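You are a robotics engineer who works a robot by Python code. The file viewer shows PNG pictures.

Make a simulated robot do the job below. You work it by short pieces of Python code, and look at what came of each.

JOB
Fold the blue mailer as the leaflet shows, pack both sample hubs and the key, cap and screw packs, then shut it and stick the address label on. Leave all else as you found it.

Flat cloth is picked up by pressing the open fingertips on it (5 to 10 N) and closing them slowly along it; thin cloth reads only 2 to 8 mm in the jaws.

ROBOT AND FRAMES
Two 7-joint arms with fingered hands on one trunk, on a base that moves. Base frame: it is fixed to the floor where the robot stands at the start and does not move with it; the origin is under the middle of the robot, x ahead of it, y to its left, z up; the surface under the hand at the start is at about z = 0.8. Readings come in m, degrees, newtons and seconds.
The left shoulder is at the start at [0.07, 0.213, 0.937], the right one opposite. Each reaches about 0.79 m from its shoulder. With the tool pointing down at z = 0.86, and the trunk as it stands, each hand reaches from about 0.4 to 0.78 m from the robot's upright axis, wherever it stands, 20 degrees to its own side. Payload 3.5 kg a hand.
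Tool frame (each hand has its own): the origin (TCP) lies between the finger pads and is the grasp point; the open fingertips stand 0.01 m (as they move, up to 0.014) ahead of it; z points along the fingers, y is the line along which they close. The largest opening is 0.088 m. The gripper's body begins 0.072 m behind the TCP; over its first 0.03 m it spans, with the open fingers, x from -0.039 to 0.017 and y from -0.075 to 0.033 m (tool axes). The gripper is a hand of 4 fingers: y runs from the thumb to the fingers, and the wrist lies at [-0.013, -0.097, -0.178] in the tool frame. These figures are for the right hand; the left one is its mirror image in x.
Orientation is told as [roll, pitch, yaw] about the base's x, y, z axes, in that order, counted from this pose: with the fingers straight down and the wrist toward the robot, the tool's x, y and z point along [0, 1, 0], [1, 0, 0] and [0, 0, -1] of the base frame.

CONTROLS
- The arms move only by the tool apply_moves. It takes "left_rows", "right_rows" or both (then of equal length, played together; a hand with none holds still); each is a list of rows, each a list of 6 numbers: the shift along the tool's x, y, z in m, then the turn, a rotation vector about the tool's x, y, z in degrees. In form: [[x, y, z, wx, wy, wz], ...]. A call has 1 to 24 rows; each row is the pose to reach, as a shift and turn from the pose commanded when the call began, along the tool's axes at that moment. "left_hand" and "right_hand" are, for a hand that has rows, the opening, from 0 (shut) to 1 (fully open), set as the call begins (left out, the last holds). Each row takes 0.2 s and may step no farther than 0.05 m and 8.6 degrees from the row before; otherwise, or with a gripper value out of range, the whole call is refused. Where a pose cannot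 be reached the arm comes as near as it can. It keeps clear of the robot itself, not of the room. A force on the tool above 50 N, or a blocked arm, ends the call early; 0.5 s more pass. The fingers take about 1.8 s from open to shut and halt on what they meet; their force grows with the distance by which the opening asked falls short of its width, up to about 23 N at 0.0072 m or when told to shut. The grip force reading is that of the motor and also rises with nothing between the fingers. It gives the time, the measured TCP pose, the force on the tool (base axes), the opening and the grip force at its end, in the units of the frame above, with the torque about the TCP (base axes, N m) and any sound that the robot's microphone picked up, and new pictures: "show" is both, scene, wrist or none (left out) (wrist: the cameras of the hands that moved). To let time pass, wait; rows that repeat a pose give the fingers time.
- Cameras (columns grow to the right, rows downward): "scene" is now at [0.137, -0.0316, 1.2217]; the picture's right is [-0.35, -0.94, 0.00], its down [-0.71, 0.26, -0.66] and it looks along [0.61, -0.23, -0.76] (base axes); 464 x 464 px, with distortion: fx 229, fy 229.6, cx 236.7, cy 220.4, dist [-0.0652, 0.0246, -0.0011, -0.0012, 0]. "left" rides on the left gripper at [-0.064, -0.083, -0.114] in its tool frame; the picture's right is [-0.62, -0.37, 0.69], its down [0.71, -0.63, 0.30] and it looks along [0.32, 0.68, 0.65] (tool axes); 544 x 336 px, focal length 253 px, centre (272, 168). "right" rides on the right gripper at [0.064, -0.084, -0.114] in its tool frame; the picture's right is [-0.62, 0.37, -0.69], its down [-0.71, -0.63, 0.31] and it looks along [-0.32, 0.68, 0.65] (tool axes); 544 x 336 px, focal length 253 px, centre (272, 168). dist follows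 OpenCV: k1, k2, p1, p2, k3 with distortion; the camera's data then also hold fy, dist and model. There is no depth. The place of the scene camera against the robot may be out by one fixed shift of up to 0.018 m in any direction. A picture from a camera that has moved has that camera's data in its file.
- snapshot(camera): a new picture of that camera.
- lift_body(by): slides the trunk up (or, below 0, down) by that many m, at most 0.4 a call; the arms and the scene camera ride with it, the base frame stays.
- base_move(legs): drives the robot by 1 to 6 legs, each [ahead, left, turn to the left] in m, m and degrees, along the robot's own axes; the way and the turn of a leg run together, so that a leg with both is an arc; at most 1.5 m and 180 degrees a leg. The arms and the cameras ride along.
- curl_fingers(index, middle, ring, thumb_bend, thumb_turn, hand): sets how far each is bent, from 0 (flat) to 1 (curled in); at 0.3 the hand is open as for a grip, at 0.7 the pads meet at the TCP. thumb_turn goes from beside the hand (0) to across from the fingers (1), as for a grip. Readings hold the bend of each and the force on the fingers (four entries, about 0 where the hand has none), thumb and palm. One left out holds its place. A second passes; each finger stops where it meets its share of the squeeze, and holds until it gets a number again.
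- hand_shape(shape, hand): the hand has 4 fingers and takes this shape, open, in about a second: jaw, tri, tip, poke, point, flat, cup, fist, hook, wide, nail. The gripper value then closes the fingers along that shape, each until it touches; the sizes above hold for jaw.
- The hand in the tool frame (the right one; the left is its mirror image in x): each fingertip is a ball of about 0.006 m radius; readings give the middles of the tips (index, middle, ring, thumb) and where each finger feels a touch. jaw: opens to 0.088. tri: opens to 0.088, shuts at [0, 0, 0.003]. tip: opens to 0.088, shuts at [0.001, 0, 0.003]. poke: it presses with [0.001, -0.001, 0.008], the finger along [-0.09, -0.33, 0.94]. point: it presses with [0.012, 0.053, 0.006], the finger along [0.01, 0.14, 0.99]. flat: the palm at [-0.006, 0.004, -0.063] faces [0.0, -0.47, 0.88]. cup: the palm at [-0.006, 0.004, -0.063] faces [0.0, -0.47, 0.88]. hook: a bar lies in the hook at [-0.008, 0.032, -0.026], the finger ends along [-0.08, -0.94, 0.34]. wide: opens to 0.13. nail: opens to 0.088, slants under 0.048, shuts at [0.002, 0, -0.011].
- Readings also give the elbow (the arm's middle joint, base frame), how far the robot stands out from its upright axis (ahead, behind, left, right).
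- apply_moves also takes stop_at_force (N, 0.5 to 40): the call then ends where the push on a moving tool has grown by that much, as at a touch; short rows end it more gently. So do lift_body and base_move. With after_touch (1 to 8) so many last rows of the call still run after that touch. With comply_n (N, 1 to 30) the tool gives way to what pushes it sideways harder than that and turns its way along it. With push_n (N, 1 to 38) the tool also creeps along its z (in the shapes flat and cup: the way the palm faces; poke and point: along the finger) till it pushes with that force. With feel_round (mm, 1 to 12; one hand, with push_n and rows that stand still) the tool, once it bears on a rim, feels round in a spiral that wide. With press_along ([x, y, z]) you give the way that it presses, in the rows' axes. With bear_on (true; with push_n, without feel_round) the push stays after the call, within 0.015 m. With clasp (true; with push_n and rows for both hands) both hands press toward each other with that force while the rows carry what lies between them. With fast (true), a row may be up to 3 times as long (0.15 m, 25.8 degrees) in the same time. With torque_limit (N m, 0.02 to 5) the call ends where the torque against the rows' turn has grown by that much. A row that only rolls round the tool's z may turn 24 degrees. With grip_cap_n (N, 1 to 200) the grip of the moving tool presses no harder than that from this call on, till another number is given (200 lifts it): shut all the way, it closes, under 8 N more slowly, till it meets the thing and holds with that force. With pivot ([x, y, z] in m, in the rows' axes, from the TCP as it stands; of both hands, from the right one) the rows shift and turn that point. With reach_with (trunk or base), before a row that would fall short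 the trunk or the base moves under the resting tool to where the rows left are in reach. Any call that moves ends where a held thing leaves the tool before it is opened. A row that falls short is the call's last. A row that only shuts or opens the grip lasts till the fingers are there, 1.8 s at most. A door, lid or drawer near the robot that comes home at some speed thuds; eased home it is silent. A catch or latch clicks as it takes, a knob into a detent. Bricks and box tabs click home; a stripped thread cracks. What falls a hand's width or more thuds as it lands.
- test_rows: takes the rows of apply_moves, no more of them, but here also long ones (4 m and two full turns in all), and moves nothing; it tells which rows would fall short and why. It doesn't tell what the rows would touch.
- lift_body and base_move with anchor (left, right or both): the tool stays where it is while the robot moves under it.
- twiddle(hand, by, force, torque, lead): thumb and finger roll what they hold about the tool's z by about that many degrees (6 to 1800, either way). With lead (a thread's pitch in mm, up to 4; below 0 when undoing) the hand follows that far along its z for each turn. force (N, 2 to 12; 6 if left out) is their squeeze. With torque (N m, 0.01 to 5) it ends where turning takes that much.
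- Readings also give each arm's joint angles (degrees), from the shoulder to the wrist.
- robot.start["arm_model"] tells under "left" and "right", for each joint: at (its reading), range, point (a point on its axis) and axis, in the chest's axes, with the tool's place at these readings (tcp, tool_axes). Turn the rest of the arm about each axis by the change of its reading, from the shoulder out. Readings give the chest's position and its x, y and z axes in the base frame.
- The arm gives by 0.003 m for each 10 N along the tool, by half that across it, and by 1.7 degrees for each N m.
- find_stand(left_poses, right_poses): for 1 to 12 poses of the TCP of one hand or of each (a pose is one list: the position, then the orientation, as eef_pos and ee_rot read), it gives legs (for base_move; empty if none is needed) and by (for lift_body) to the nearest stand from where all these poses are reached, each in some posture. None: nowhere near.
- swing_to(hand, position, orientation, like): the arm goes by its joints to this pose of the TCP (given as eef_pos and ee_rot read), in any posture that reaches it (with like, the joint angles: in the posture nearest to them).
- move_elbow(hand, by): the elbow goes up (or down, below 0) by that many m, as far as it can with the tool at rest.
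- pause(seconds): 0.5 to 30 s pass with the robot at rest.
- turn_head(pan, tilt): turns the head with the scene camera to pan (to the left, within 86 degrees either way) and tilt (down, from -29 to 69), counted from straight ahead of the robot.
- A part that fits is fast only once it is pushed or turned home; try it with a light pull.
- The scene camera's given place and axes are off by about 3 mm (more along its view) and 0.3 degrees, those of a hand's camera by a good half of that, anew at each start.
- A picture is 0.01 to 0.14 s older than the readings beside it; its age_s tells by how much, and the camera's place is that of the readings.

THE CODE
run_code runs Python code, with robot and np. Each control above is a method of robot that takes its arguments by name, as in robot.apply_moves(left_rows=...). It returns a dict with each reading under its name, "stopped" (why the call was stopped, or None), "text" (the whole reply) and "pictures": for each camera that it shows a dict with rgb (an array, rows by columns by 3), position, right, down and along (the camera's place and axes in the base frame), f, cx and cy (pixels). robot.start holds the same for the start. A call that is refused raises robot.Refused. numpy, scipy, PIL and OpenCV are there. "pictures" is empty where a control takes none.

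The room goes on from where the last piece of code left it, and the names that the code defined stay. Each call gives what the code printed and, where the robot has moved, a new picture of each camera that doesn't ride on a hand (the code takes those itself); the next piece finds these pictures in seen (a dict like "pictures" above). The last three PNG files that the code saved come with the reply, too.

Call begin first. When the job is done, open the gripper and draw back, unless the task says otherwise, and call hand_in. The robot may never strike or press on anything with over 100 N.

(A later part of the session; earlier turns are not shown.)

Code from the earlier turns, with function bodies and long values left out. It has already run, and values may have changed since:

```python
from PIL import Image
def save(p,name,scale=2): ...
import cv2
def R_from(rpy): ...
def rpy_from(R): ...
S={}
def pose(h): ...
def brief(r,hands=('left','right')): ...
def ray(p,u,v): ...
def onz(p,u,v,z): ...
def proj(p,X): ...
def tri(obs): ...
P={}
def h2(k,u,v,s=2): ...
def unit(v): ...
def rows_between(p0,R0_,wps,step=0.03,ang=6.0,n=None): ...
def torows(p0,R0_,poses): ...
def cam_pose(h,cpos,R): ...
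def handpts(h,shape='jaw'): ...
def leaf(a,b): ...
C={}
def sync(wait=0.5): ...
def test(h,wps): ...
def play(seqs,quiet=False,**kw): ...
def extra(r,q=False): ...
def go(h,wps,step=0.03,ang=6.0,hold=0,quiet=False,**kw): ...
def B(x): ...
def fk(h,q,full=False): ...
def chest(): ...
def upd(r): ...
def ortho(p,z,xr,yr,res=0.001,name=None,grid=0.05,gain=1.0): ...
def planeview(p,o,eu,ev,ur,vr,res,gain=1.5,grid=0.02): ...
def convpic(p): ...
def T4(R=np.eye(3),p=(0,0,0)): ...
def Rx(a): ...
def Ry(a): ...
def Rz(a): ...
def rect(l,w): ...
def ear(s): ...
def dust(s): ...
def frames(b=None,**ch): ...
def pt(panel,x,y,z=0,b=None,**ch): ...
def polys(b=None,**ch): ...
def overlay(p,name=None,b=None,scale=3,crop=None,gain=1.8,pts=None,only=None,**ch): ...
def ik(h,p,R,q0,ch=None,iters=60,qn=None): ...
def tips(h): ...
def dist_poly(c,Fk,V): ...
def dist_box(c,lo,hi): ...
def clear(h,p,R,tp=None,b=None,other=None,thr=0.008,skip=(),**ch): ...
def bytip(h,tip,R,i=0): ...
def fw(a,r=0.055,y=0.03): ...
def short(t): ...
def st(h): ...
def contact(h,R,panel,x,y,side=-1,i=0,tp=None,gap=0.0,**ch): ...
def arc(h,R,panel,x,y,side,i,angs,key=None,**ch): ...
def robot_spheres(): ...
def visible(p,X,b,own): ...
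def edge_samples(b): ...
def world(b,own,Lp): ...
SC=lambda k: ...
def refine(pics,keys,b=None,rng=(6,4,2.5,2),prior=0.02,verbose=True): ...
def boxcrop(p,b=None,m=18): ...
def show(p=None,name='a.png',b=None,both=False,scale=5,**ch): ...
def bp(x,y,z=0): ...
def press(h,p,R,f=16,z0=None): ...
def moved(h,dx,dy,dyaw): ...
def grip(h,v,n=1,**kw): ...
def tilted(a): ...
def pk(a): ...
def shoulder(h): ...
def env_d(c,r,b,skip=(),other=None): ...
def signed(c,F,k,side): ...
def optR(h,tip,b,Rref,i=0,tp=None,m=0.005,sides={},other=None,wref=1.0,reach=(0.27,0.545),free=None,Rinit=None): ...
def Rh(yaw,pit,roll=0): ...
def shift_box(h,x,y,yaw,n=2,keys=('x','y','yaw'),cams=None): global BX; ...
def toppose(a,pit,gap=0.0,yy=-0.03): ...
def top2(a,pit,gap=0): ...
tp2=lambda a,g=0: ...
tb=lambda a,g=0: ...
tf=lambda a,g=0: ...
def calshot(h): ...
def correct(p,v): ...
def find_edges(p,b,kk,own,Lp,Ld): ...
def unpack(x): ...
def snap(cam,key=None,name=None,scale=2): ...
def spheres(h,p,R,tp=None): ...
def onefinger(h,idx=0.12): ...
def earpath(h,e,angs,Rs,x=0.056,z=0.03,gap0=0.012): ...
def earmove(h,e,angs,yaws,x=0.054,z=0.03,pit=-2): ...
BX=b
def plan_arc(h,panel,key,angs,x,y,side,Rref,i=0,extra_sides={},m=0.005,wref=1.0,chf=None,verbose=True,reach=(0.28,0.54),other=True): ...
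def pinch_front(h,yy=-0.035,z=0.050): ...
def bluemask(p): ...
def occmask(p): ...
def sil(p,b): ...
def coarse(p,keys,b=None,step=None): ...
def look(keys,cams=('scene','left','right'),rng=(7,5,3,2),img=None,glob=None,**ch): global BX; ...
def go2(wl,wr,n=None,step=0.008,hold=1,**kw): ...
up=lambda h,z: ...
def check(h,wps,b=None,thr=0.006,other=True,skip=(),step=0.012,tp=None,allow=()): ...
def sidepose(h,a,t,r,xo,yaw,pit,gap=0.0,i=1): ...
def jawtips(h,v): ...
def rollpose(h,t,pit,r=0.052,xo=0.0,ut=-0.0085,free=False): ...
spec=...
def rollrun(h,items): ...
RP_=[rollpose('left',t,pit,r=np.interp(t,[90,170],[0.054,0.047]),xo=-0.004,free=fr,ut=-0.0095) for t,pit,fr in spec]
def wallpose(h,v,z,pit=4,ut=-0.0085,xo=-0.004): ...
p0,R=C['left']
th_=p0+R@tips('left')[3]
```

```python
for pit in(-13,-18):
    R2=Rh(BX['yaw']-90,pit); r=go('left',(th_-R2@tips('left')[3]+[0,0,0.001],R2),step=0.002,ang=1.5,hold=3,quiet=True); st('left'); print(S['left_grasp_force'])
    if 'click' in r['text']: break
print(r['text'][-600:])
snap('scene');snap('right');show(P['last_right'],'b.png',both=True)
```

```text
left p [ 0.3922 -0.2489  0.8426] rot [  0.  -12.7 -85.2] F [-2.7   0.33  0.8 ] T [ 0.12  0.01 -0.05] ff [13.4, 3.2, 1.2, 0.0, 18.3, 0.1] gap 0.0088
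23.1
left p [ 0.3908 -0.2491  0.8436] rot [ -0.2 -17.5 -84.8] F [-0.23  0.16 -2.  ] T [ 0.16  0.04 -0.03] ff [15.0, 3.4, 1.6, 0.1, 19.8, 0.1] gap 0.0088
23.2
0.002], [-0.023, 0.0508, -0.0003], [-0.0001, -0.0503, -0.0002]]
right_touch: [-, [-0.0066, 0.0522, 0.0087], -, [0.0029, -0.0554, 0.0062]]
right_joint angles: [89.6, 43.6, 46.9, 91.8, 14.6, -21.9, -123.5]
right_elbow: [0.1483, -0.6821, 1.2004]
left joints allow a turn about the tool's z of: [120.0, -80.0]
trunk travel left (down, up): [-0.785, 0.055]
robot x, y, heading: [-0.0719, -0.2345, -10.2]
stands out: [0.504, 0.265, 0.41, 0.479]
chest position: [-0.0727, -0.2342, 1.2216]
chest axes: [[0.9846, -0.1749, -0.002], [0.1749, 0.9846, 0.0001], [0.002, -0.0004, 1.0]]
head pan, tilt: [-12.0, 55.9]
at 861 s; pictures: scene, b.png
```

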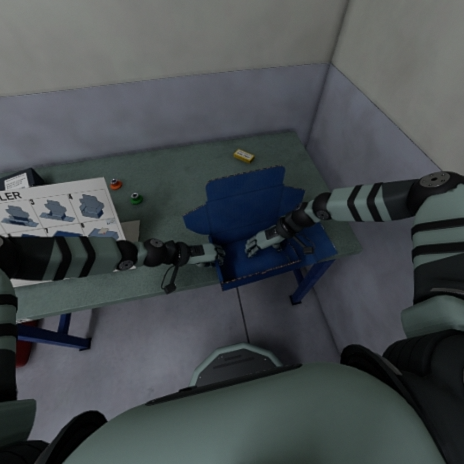

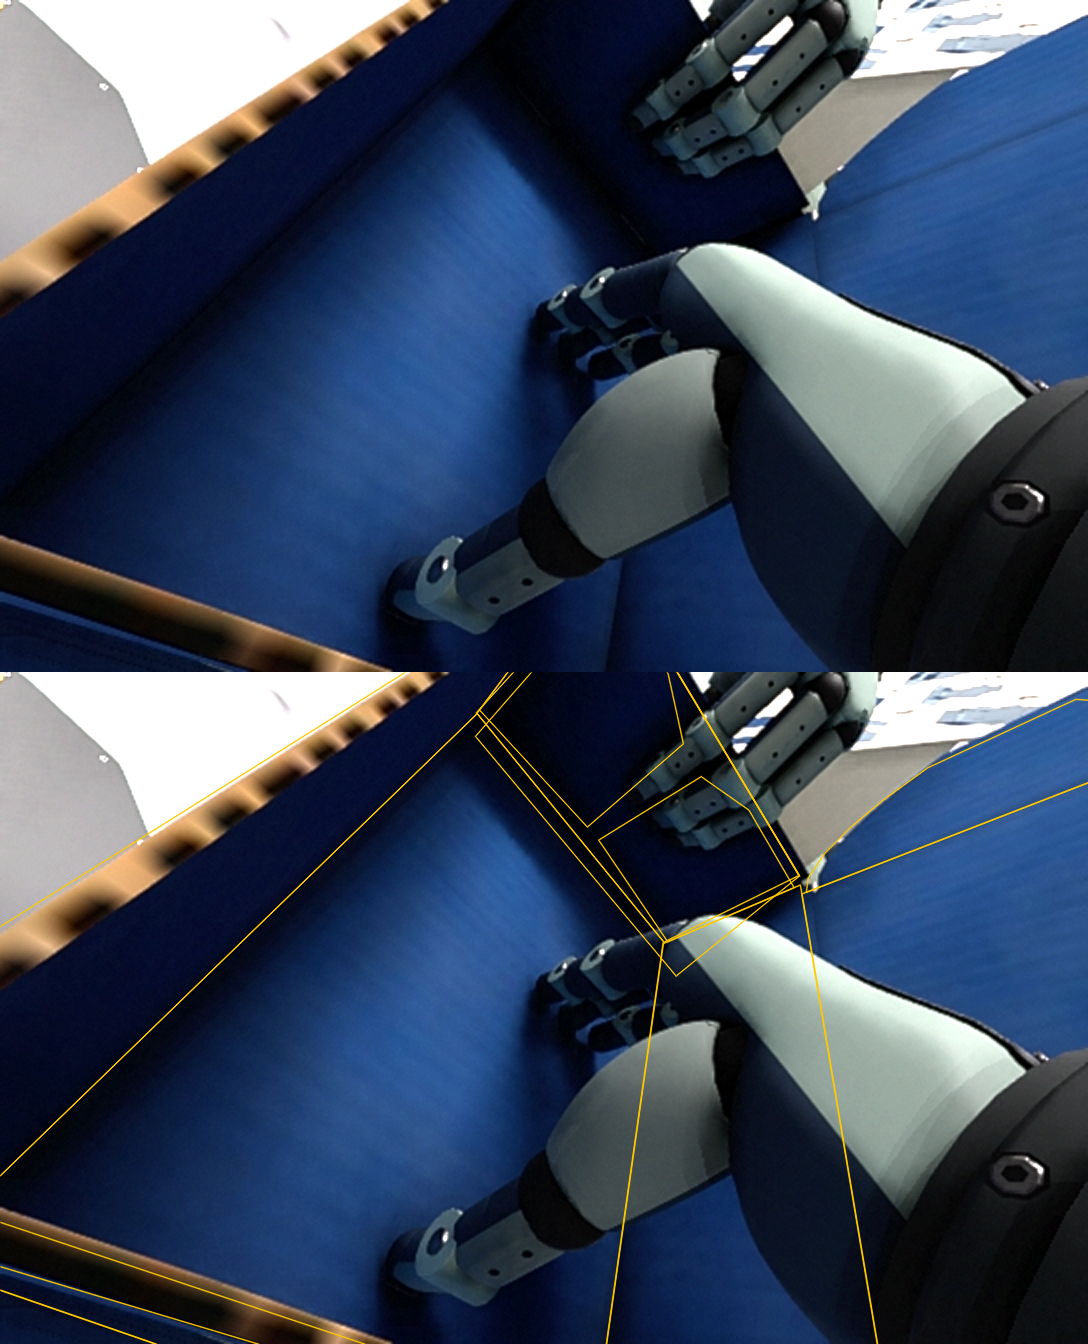

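```python
for pit in(-10,-2,6):
    R2=Rh(BX['yaw']-90,pit); r=go('left',(th_-R2@tips('left')[3]+[0,0,0.0],R2),step=0.002,ang=2,hold=3,quiet=True); st('left'); print(S['left_grasp_force'])
print([k for k in r.keys()])
p=snap('right'); im=p['rgb'][0:160,220:420].astype(float); im=(255*(im/255)**0.45).astype(np.uint8)
Image.fromarray(cv2.resize(im,None,fx=5,fy=5,interpolation=cv2.INTER_CUBIC)).save('b.png')
```

```text
left p [ 0.3908 -0.2493  0.8434] rot [ -0.1 -10.  -84.9] F [-1.13  1.22 -0.8 ] T [ 0.01 -0.02 -0.03] ff [12.5, 3.1, 1.7, 0.1, 17.9, 0.1] gap 0.0068
23.4
left p [ 0.3911 -0.2505  0.843 ] rot [ -0.1  -2.1 -84.7] F [-0.09  3.34 -1.2 ] T [-0.02 -0.03  0.  ] ff [12.3, 2.1, 1.1, 0.1, 18.4, 0.1] gap 0.0063
23.8
left p [ 0.391  -0.2504  0.8432] rot [ -0.1   5.8 -84.7] F [-0.79  3.31 -0.7 ] T [-0.07 -0.02 -0.02] ff [13.1, 2.2, 0.8, 0.0, 19.1, 0.0] gap 0.0058
22.8
['stopped', 'text', 'clock', 'left_eef_pos', 'left_ee_rot', 'left_contact_force', 'left_mean force', 'left_torque', 'left_finger_gap', 'left_grasp_force', 'left_shape', 'left_bend', 'left_finger forces', 'left_fingertips', 'left_touch', 'left_joint angles', 'left_elbow', 'right_eef_pos', 'right_ee_rot', 'right_contact_force', 'right_mean force', 'right_torque', 'right_finger_gap', 'right_grasp_force', 'right_shape', 'right_bend', 'right_finger forces', 'right_fingertips', 'right_touch', 'right_joint angles', 'right_elbow', "left joints allow a turn about the tool's z of", 'trunk travel left (down, up)', 'robot x, y, heading', 'stands out', 'chest position', 'chest axes', 'head pan, tilt', 'pictures']
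at 869 s; pictures: scene, b.png
```

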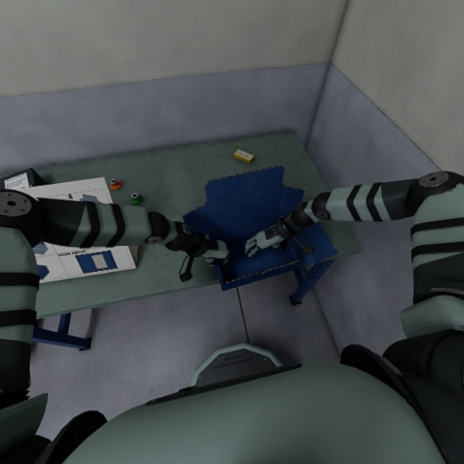

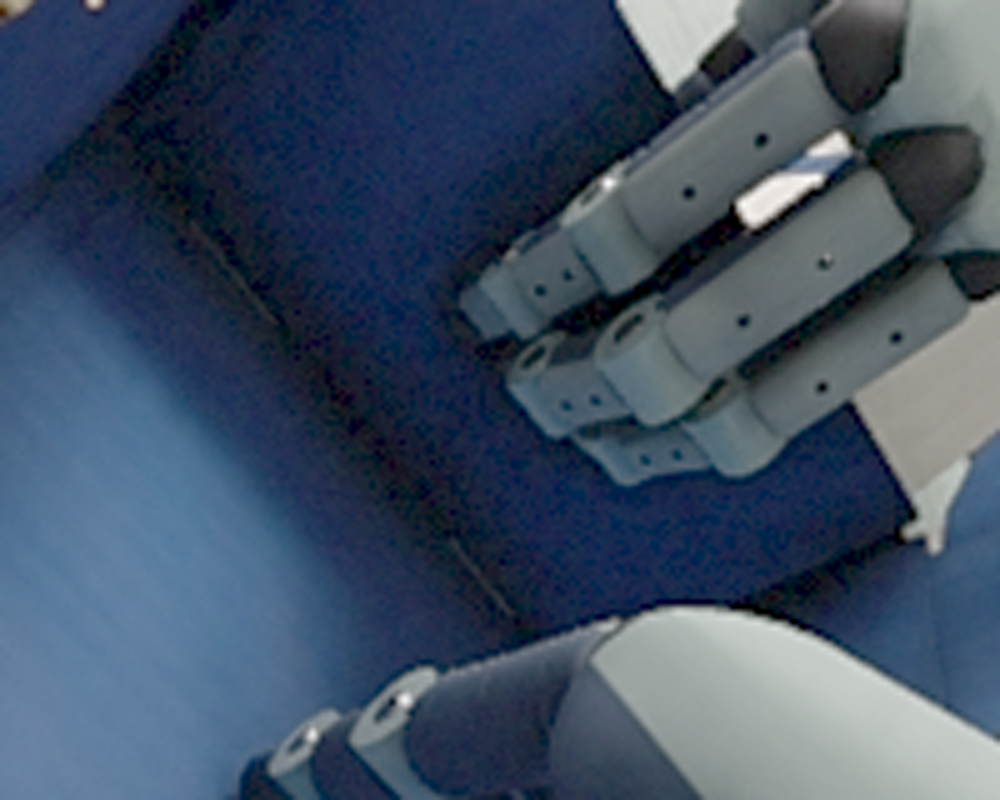

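```python
def gam(p,crop=None,name='b.png',s=5,g=0.5):
    im=p['rgb'] if crop is None else p['rgb'][crop[1]:crop[3],crop[0]:crop[2]]
    im=(255*(im.astype(float)/255)**g).astype(np.uint8); Image.fromarray(cv2.resize(im,None,fx=s,fy=s,interpolation=cv2.INTER_CUBIC)).save(name)
for v in(0.12,0.2,0.35):
    r=grip('left',v,3); st('left')
p=snap('right'); gam(p,(220,0,420,160))
```

```text
>> heard: click, click, click, click, click, click
left p [ 0.3908 -0.251   0.8423] rot [ -0.2   5.8 -84.9] F [ 0.96 -0.24  0.9 ] T [ 0.03  0.01 -0.01] ff [0.1, 1.1, 0.3, 0.0, 1.4, 0.1] gap 0.011
left p [ 0.3908 -0.2516  0.841 ] rot [ -0.2   5.9 -84.9] F [ 0.41 -0.03  0.1 ] T [0.05 0.03 0.  ] ff [0.0, 0.1, 0.0, 0.1, 0.0, 0.0] gap 0.0182
left p [ 0.3912 -0.2511  0.841 ] rot [ -0.1   5.9 -84.7] F [-0.02  0.71 -0.2 ] T [ 0.   -0.01  0.  ] ff [0.1, 0.0, 0.1, 0.1, 0.0, 0.0] gap 0.0303
at 877 s; pictures: scene, b.png
```

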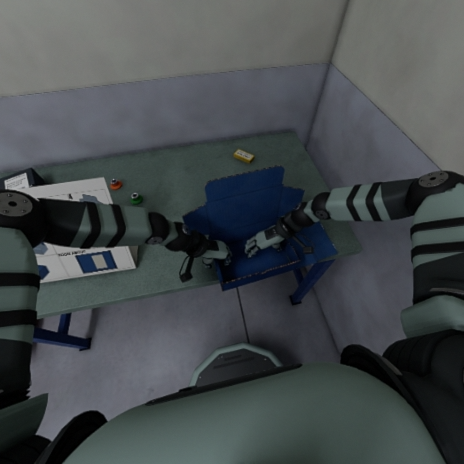

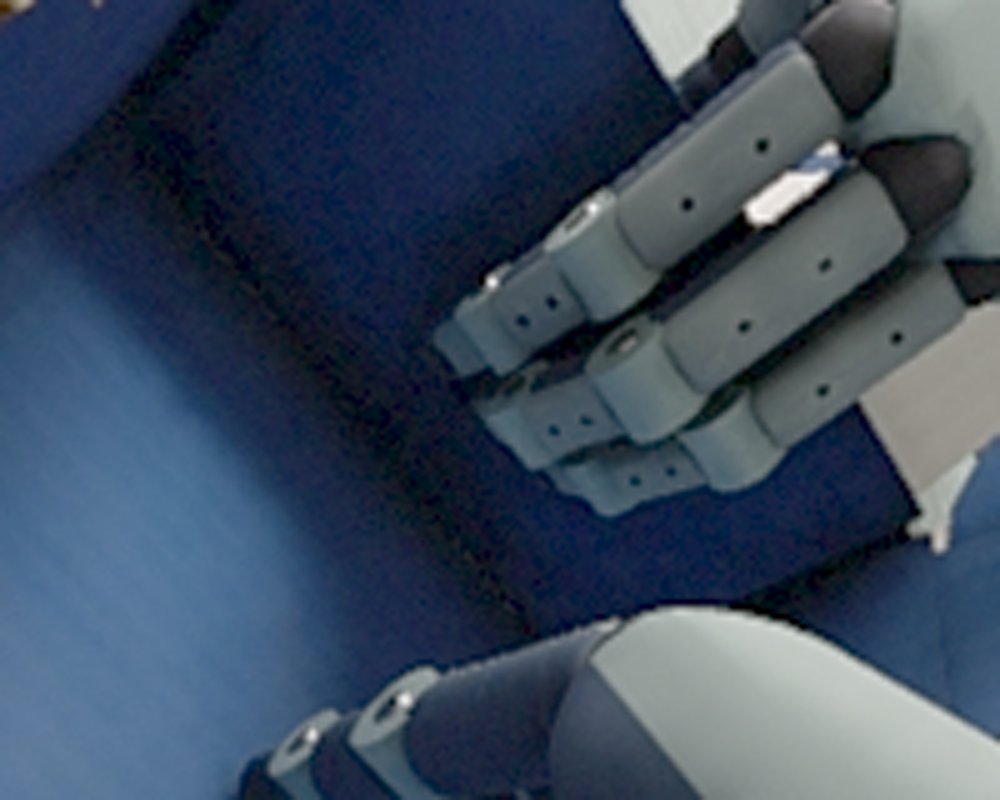

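```python
BX.update(oL=90,sL=90,iL=88)
go('right',[up('right',0.012),(C['right'][0]+[-0.02,0,0.12],C['right'][1])],step=0.012,quiet=True)
look(['x','y','yaw','front','back','oL','eFR','eBR'],img=['scene','right'])
go('left',(wallpose('left',0.1,0.05,pit=0,ut=-0.0065)),step=0.004,hold=1,quiet=True)
grip('left',0.0,3,grip_cap_n=8); st('left')
d=(0.402-BX['x'],-0.22-BX['y'],-6-BX['yaw'])
m=moved('left',*d); m=(m[0]+[0,0,0.001],m[1]); print(short(test('left',[m])))
```

```text
fit: x=0.4071 y=-0.3658 yaw=5.4(0.0) front=86.6(0.1) back=88.6(0.1) oL=91.3(0.2) eFR=96.3(0.3) eBR=89.2(0.9) | n 798 med 0.56
left p [ 0.3927 -0.2534  0.8536] rot [  0.    0.  -84.9] F [-0.84  0.16 -0.2 ] T [-0.05 -0.03 -0.06] ff [3.6, 1.9, 2.3, 0.0, 7.8, 0.1] gap 0.0068
every row is in reach
at 890 s; pictures: scene, a.png, b.png
```

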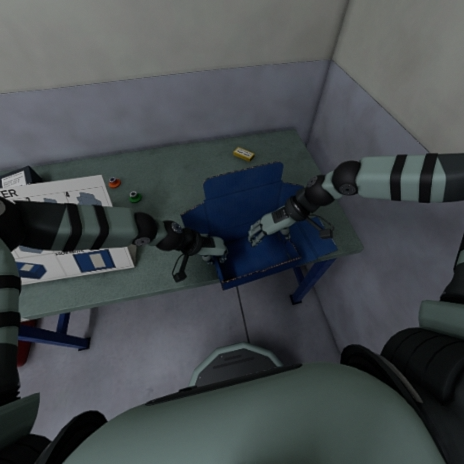

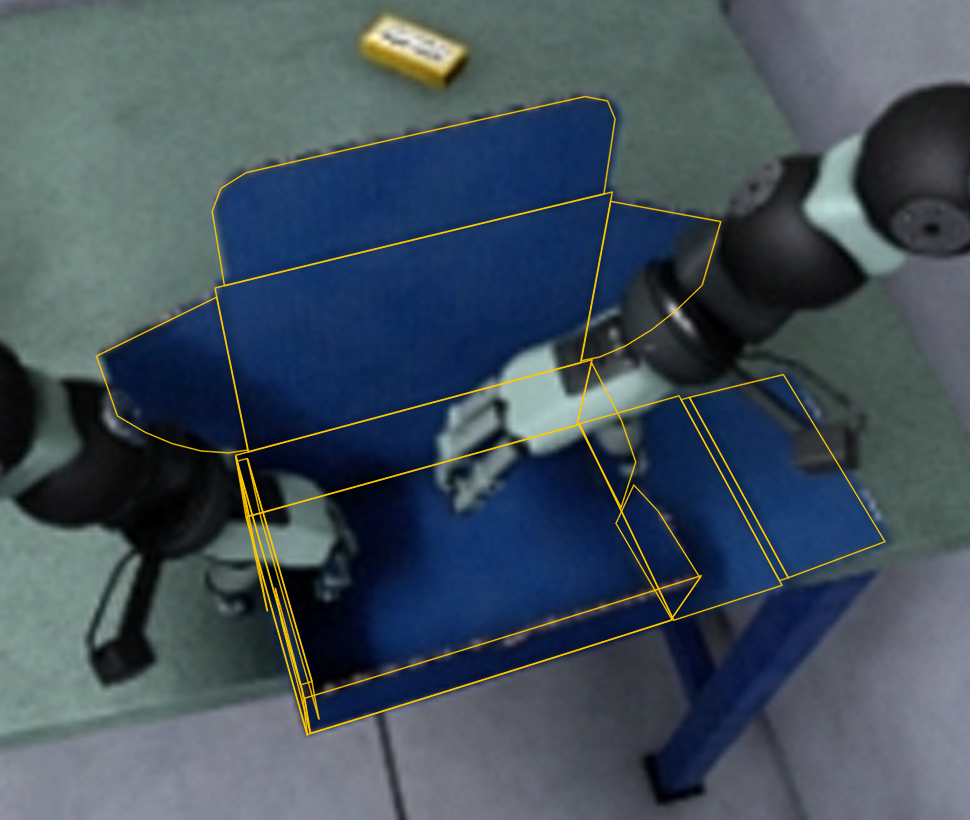

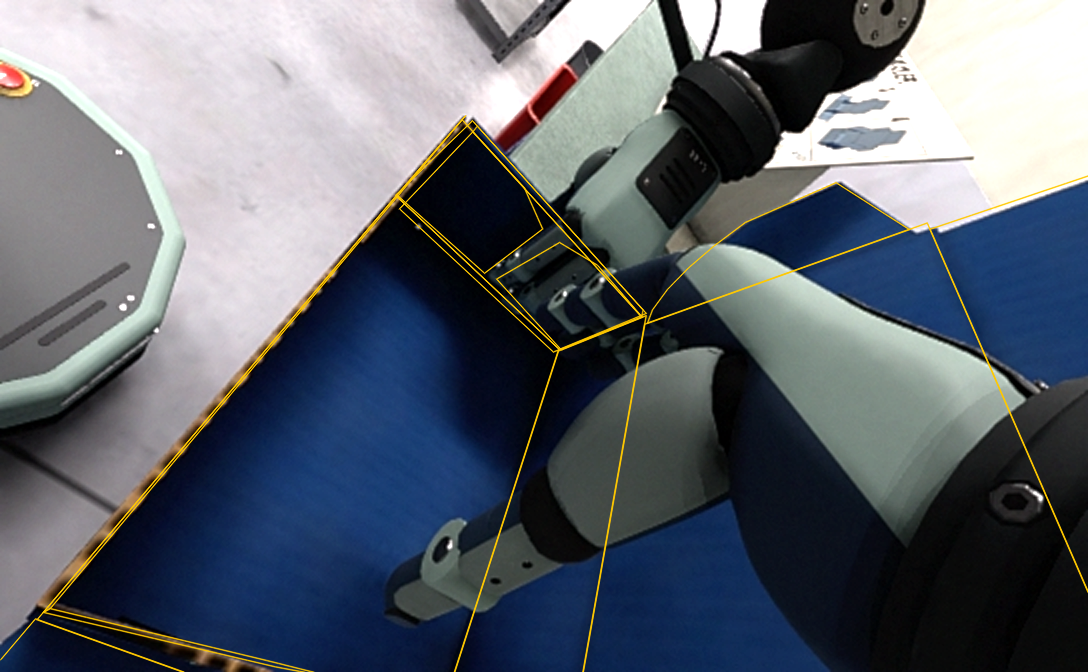

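```python
w=[(np.array([0.31,-0.57,0.95]),Rh(65,-10))]
if check('right',w): go('right',w,quiet=True)
go('left',m,step=0.008,ang=1,hold=2); st('left')
look(['x','y','yaw','front','back','eFR','eBR','dR'],glob=['x','y','yaw'],x=0.402,y=-0.22,yaw=-6,img=['scene','right'])
```

```text
every row is in reach 
t=899.1 stop=None
 left p=[ 0.4098 -0.1071  0.8541] rot=[ -0.1  -0.1 -96.1] F=[ 0.03  0.41 -0.3 ] gap=0.0062 gf=8.1 err=[-0.4 -3.5 -1.3] 0.2
left p [ 0.4098 -0.1071  0.8541] rot [ -0.1  -0.1 -96.1] F [ 0.03  0.41 -0.3 ] T [-0.06  0.02  0.  ] ff [4.8, 0.8, 1.6, 0.0, 7.3, 0.0] gap 0.0062
fit: x=0.4150 y=-0.2211 yaw=0.4(0.0) front=86.5(0.2) back=88.4(0.1) eFR=93.4(0.5) eBR=92.2(0.5) dR=10.4(0.4) | n 1134 med 0.46
at 901 s; pictures: scene, a.png, b.png
```

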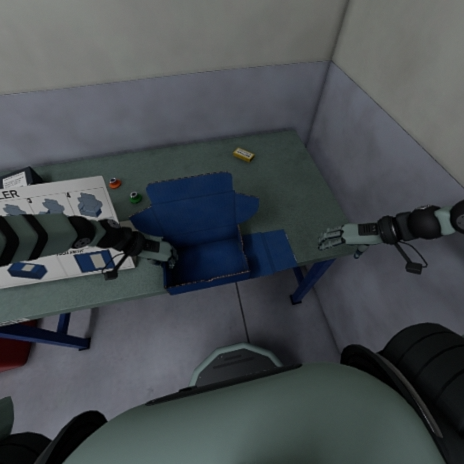

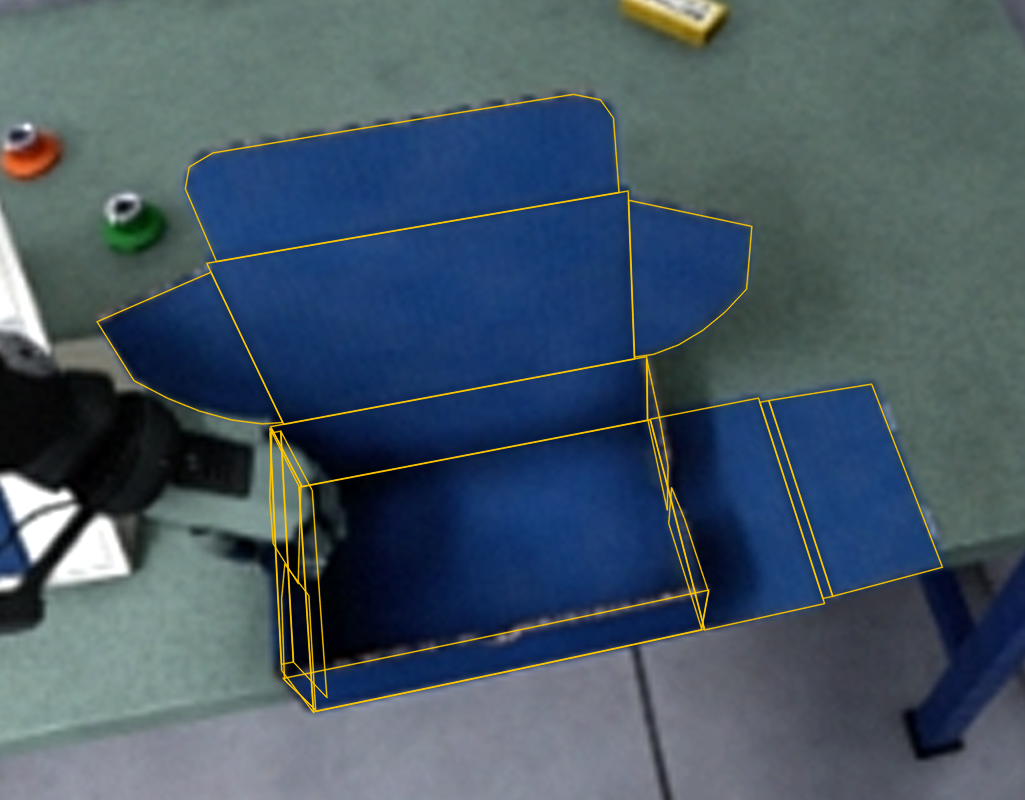

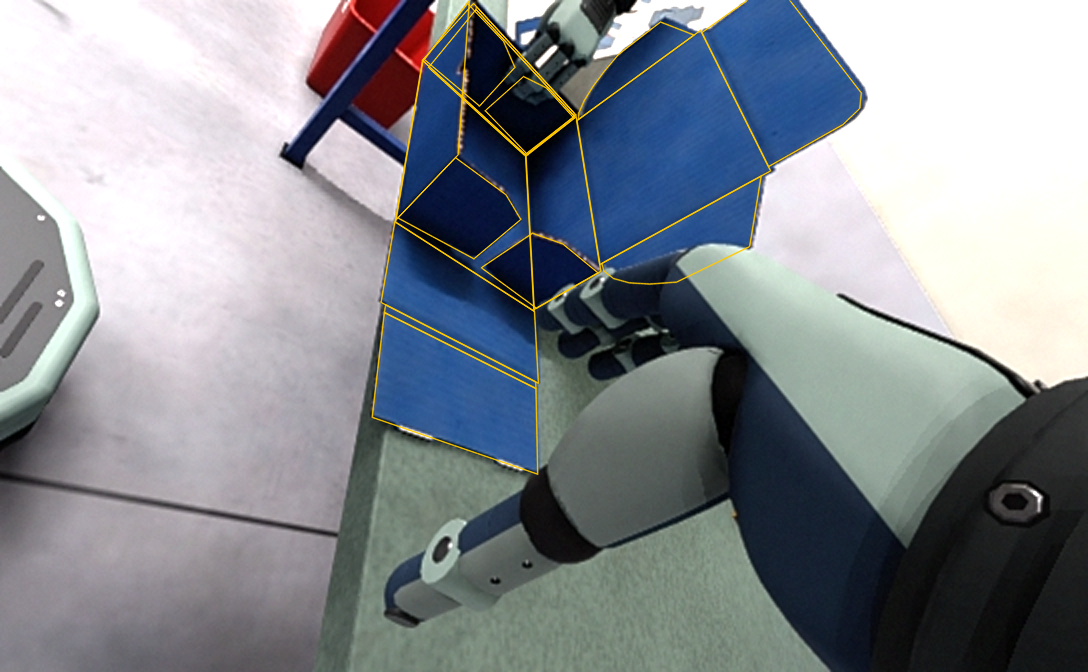

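```python
go('left',(C['left'][0]+[0.022,-0.002,0.001],Rz(-5)@C['left'][1]),step=0.004,ang=1,hold=2); st('left')
look(['x','y','yaw','front','back'],glob=['x','y','yaw'],yaw=-6,img=['scene'])
print(pt('iR',0.075,-0.071),pt('iR',0.075,0.071))
```

```text
t=904.5 stop=None
 left p=[ 0.4309 -0.1086  0.8573] rot=[  -0.2   -0.  -101.1] F=[ 0.15 -0.28 -0.5 ] gap=0.0041 gf=7.8 err=[-1.3 -3.   0.9] 0.2
left p [ 0.4309 -0.1086  0.8573] rot [  -0.2   -0.  -101.1] F [ 0.15 -0.28 -0.5 ] T [-0.06  0.03  0.05] ff [4.7, 1.1, 1.2, 0.0, 6.7, 0.0] gap 0.0041
fit: x=0.4273 y=-0.2222 yaw=-4.5(0.0) front=87.5(0.1) back=88.5(0.1) | n 1113 med 0.35
[ 0.3347 -0.4963  0.802 ] [ 0.4763 -0.5073  0.802 ]
at 906 s; pictures: scene, a.png
```

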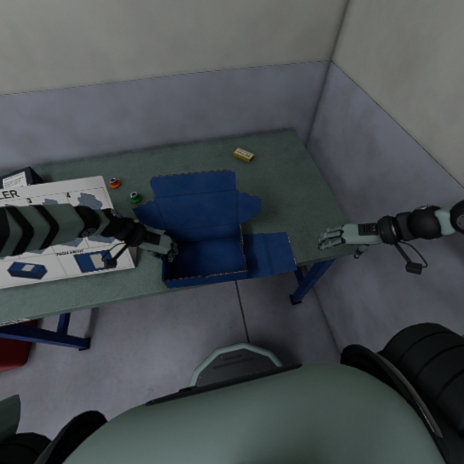

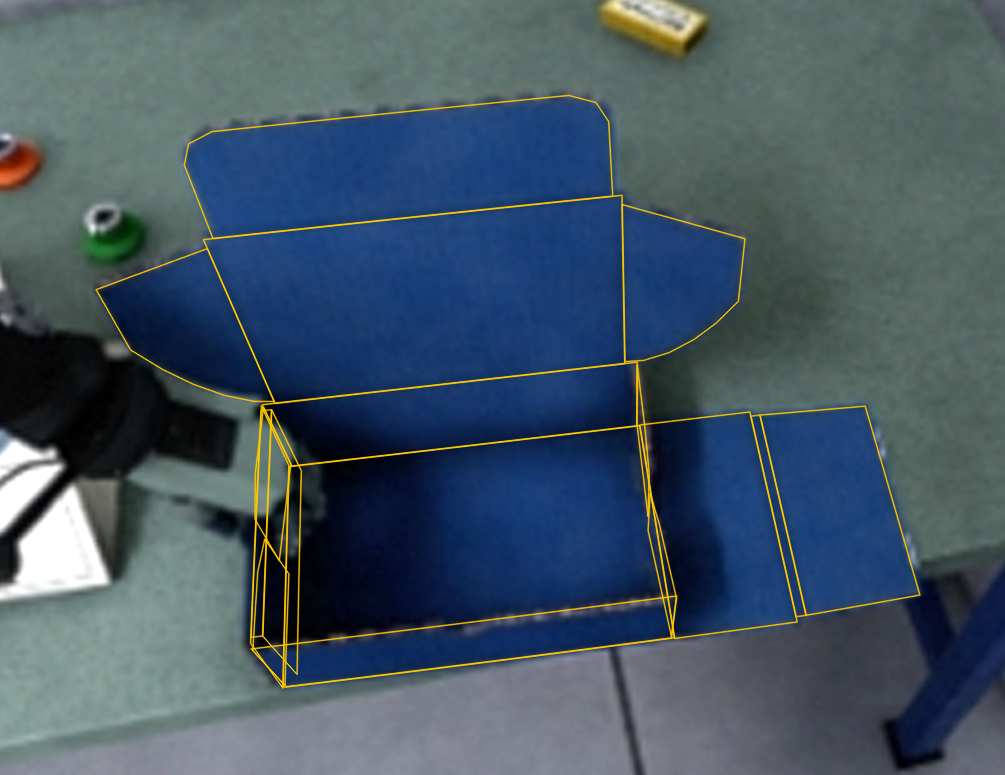

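```python
print(BX)
print(st('left')); print(st('right'))
p=snap('scene'); show(p,'s.png',scale=2)
```

```text
{'x': 0.42725474336339414, 'y': -0.2221663503231215, 'z': np.float64(0.8019528575671642), 'yaw': -4.451480789510232, 'pitch': 0.0, 'roll': 0.0, 'front': 87.49888056871913, 'back': 88.48104814857228, 'eFL': 91.1901042526683, 'eFR': 93.39436695400494, 'eBL': 85.84517344479934, 'eBR': 92.16261903258271, 'oL': 91.32095189684358, 'sL': 90, 'iL': 88, 'oR': 0.0, 'sR': 0.0, 'iR': 0.0, 'lid': -1.8886260825337549, 'dL': np.float64(-1.5228125869029236), 'dR': 10.434717853947793, 'tuck': np.float64(-0.297616989121279)}
left p [ 0.4309 -0.1086  0.8573] rot [  -0.2   -0.  -101.1] F [ 0.15 -0.28 -0.5 ] T [-0.06  0.03  0.05] ff [4.7, 1.1, 1.2, 0.0, 6.7, 0.0] gap 0.0041
None
right p [ 0.3106 -0.5706  0.9485] rot [ 0.3 -9.9 64.9] F [-0.76  0.27  0.  ] T [-0.02  0.01  0.04] ff [0.0, 0.1, 0.1, 0.0, 0.1, 0.2] gap 0.0819
None
at 908 s; pictures: s.png
```

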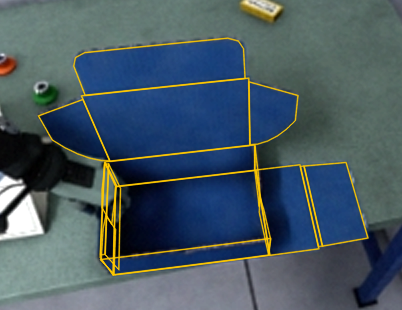

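```python
print(list(P.keys()))
save(P['last_scene'],'s.png',2)
```

```text
['s0', 's1', 's2', 's3', 's4', 's5', 'l5', 'r5', 'lA', 'lB', 'lC', 's6', 's7', 'r6', 'rA', 'rB', 'rC', 'lD', 'hs_jaw', 'hs_tip', 'hs_nail', 'hs_poke', 'hs_point', 'hs_flat', 'hs_hook', 'hs_tri', 's8', 's9', 'last_scene', 'last_left', 'last_right']
at 908 s; pictures: s.png
```

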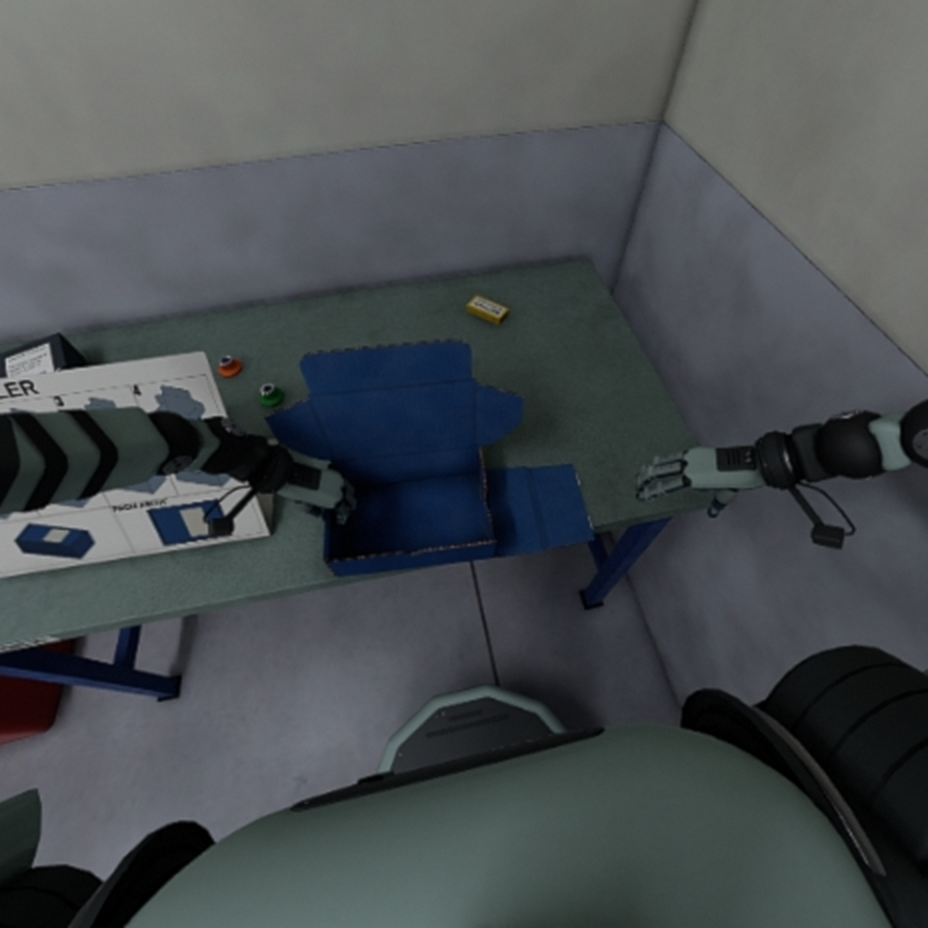

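```python
w=moved('left',-0.018,0.0,-4)
print(w[0],rpy_from(w[1]), short(test('left',[w])))
r=go('left',w,step=0.004,ang=1.0,hold=2,stop_at_force=10)
look(['x','y','yaw','lid','dR','front'],cams=('scene','left','right'),img=['scene','right'],glob=['x','y','yaw'])
print(pt('iR',0.075,0.071),pt('iR',0.075,-0.071))
```

```text
[ 0.4223 -0.1063  0.8564] [   0.    0. -105.] every row is in reach
t=911.9 stop=None
 left p=[ 0.4228 -0.1091  0.8555] rot=[  -0.3   -0.3 -105.1] F=[ 0.   0.  -0.7] gap=0.0054 gf=7.9 err=[ 0.5 -2.8 -0.9] 0.4
fit: x=0.4202 y=-0.2254 yaw=-3.2(0.0) lid=-1.4(0.1) dR=8.0(0.4) front=88.3(0.1) | n 1116 med 0.47
[ 0.4752 -0.5094  0.802 ] [ 0.3334 -0.5014  0.802 ]
at 914 s; pictures: scene, a.png, b.png
```

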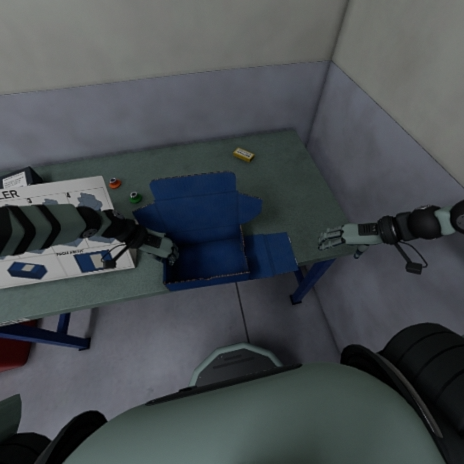

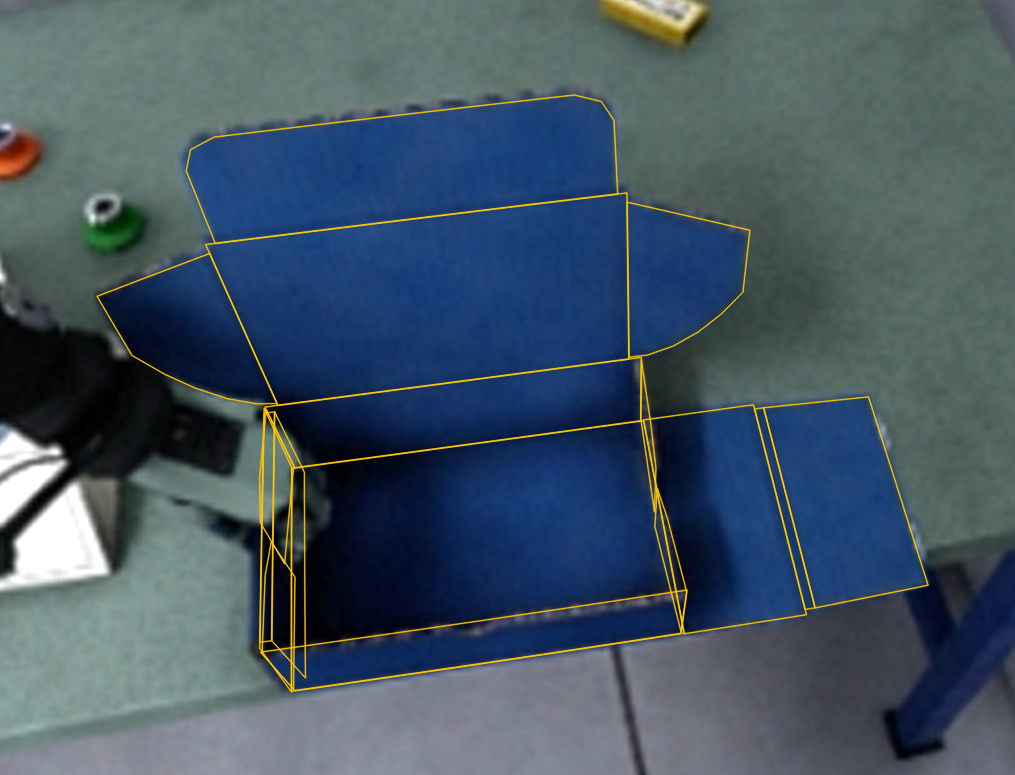

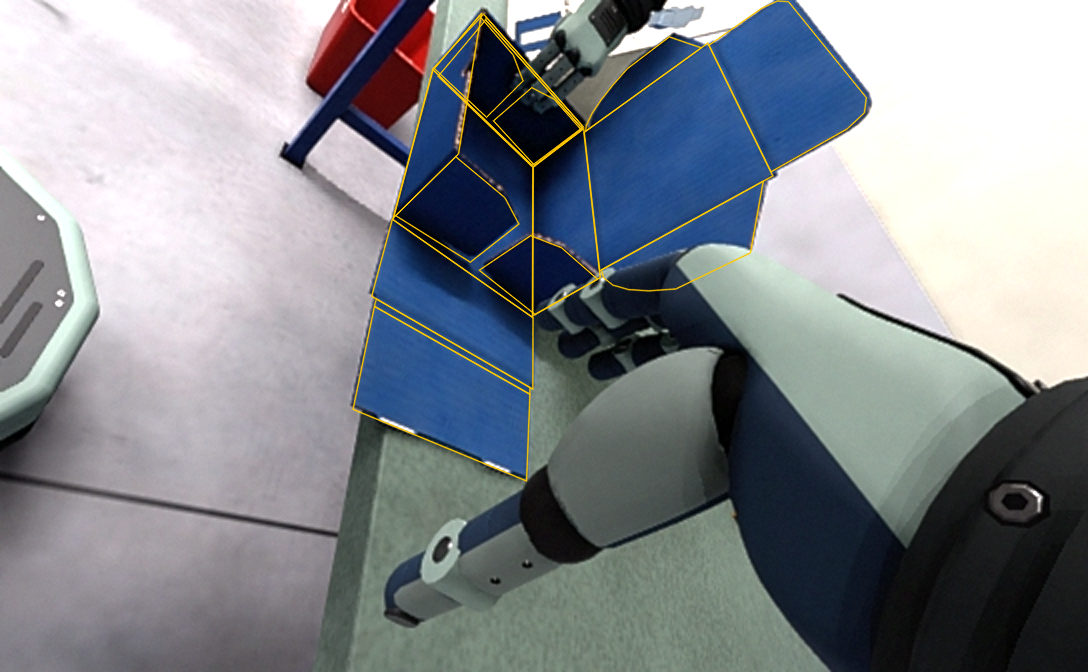

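```python
print(BX)
RG=Rh(BX['yaw']+90,0)
pg=pt('eFR',0.036,-0.056); print(pg, bp(-0.04,-0.119,0.056))
tp=jawtips('right',0.35)
w=[(pg+[0,0,0.07],RG)]
ok=check('right',w)
if ok:
    go('right',w,hold=2,right_hand=0.35)
    print(check('right',[(pg,RG)]))
    look(['x','y','yaw','eFR','front'],cams=('scene','right'),img=['scene','right'])
    print(S['right_joint angles'],S['right_elbow'])
```

```text
{'x': 0.42018946228645454, 'y': -0.22537036543912062, 'z': np.float64(0.8019528575671642), 'yaw': -3.240034717628695, 'pitch': 0.0, 'roll': 0.0, 'front': 88.28231799399799, 'back': 88.48104814857228, 'eFL': 91.1901042526683, 'eFR': 93.39436695400494, 'eBL': 85.84517344479934, 'eBR': 92.16261903258271, 'oL': 91.32095189684358, 'sL': 90, 'iL': 88, 'oR': 0.0, 'sR': 0.0, 'iR': 0.0, 'lid': -1.373691692230082, 'dL': np.float64(-1.5228125869029236), 'dR': 8.035432550659698, 'tuck': np.float64(-0.297616989121279)}
[ 0.3709 -0.3396  0.859 ] [ 0.3735 -0.3419  0.858 ]
   every row is in reach 
t=918.8 stop=None
 right p=[ 0.3707 -0.3398  0.928 ] rot=[ 0.1 -0.2 86.8] F=[-0.14  0.79  0.7 ] gap=0.0305 gf=0.0 err=[-0.2 -0.2 -1. ] 0.2
   every row is in reach 
True
fit: x=0.4145 y=-0.2229 yaw=-6.5(0.0) eFR=91.2(0.3) front=86.0(0.1) | n 631 med 0.46
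[111.6, 42.9, 47.0, 117.4, 22.2, -12.0, -103.2] [ 0.26 -0.64  1.28]
at 919 s; pictures: scene, a.png, b.png
```

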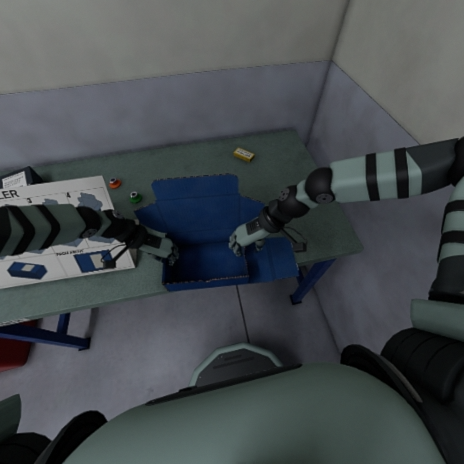

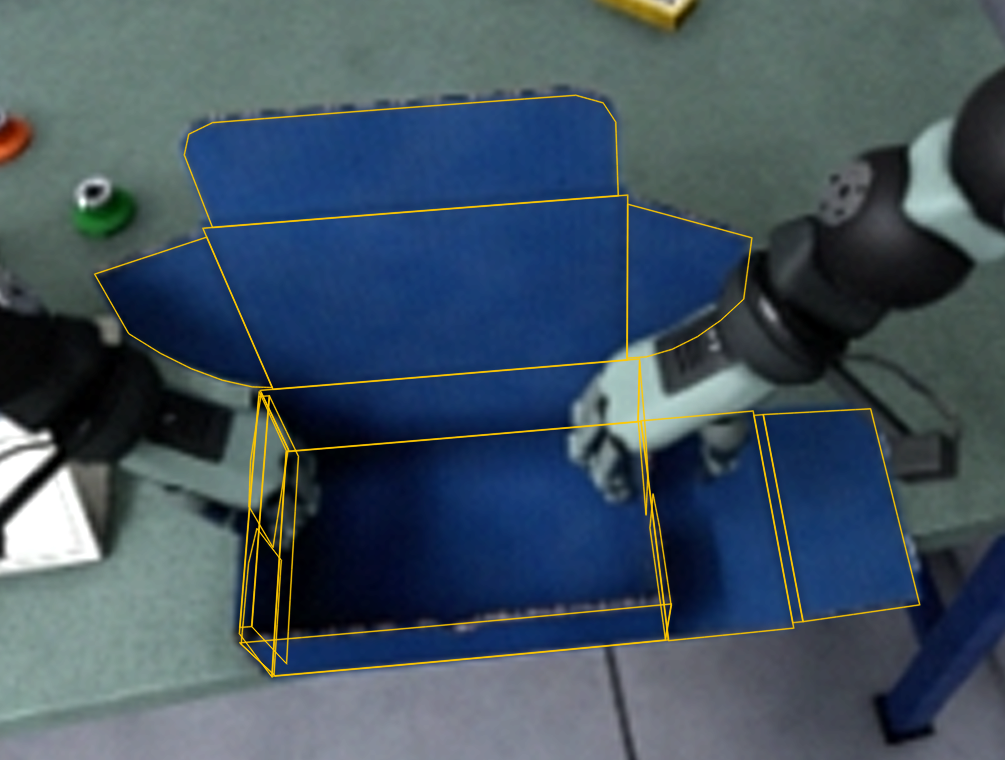

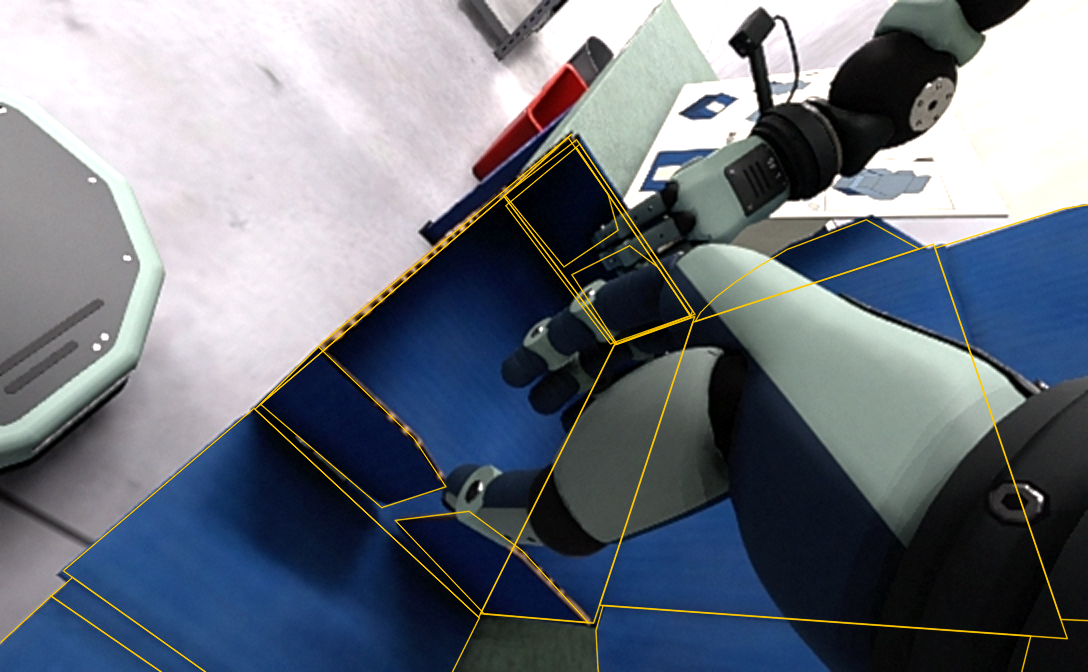

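```python
grip('left',0.35,2,grip_cap_n=200)
w=[up('left',0.075)]
print(check('left',w))
go('left',w,hold=1,quiet=True)
w=[(np.array([0.31,-0.55,0.95]),Rh(65,-10))]
if check('right',w): go('right',w,hold=1,right_hand=1.0)
look(['x','y','yaw','eFR','eBR','front','back','lid','dR','dL','tuck'],img=['scene','right'])
print(pt('iR',0.075,0.071),pt('iR',0.075,-0.071))
```

```text
every row is in reach 
True
   every row is in reach 
t=924.5 stop=None
 right p=[ 0.3103 -0.5501  0.9501] rot=[ -0.1 -10.2  65.2] F=[-0.77 -0.24 -0.3 ] gap=0.0821 gf=0.0 err=[ 0.3 -0.1  0.1] 0.3
fit: x=0.4147 y=-0.2221 yaw=-5.9(0.0) eFR=92.1(0.4) eBR=90.9(0.5) front=87.7(0.2) back=85.9(0.4) lid=1.4(0.6) dR=12.1(0.7) dL=-0.1(0.6) tuck=1.4(0.8) | n 1200 med 0.49
[ 0.4565 -0.5084  0.802 ] [ 0.3153 -0.4938  0.802 ]
at 925 s; pictures: scene, a.png, b.png
```

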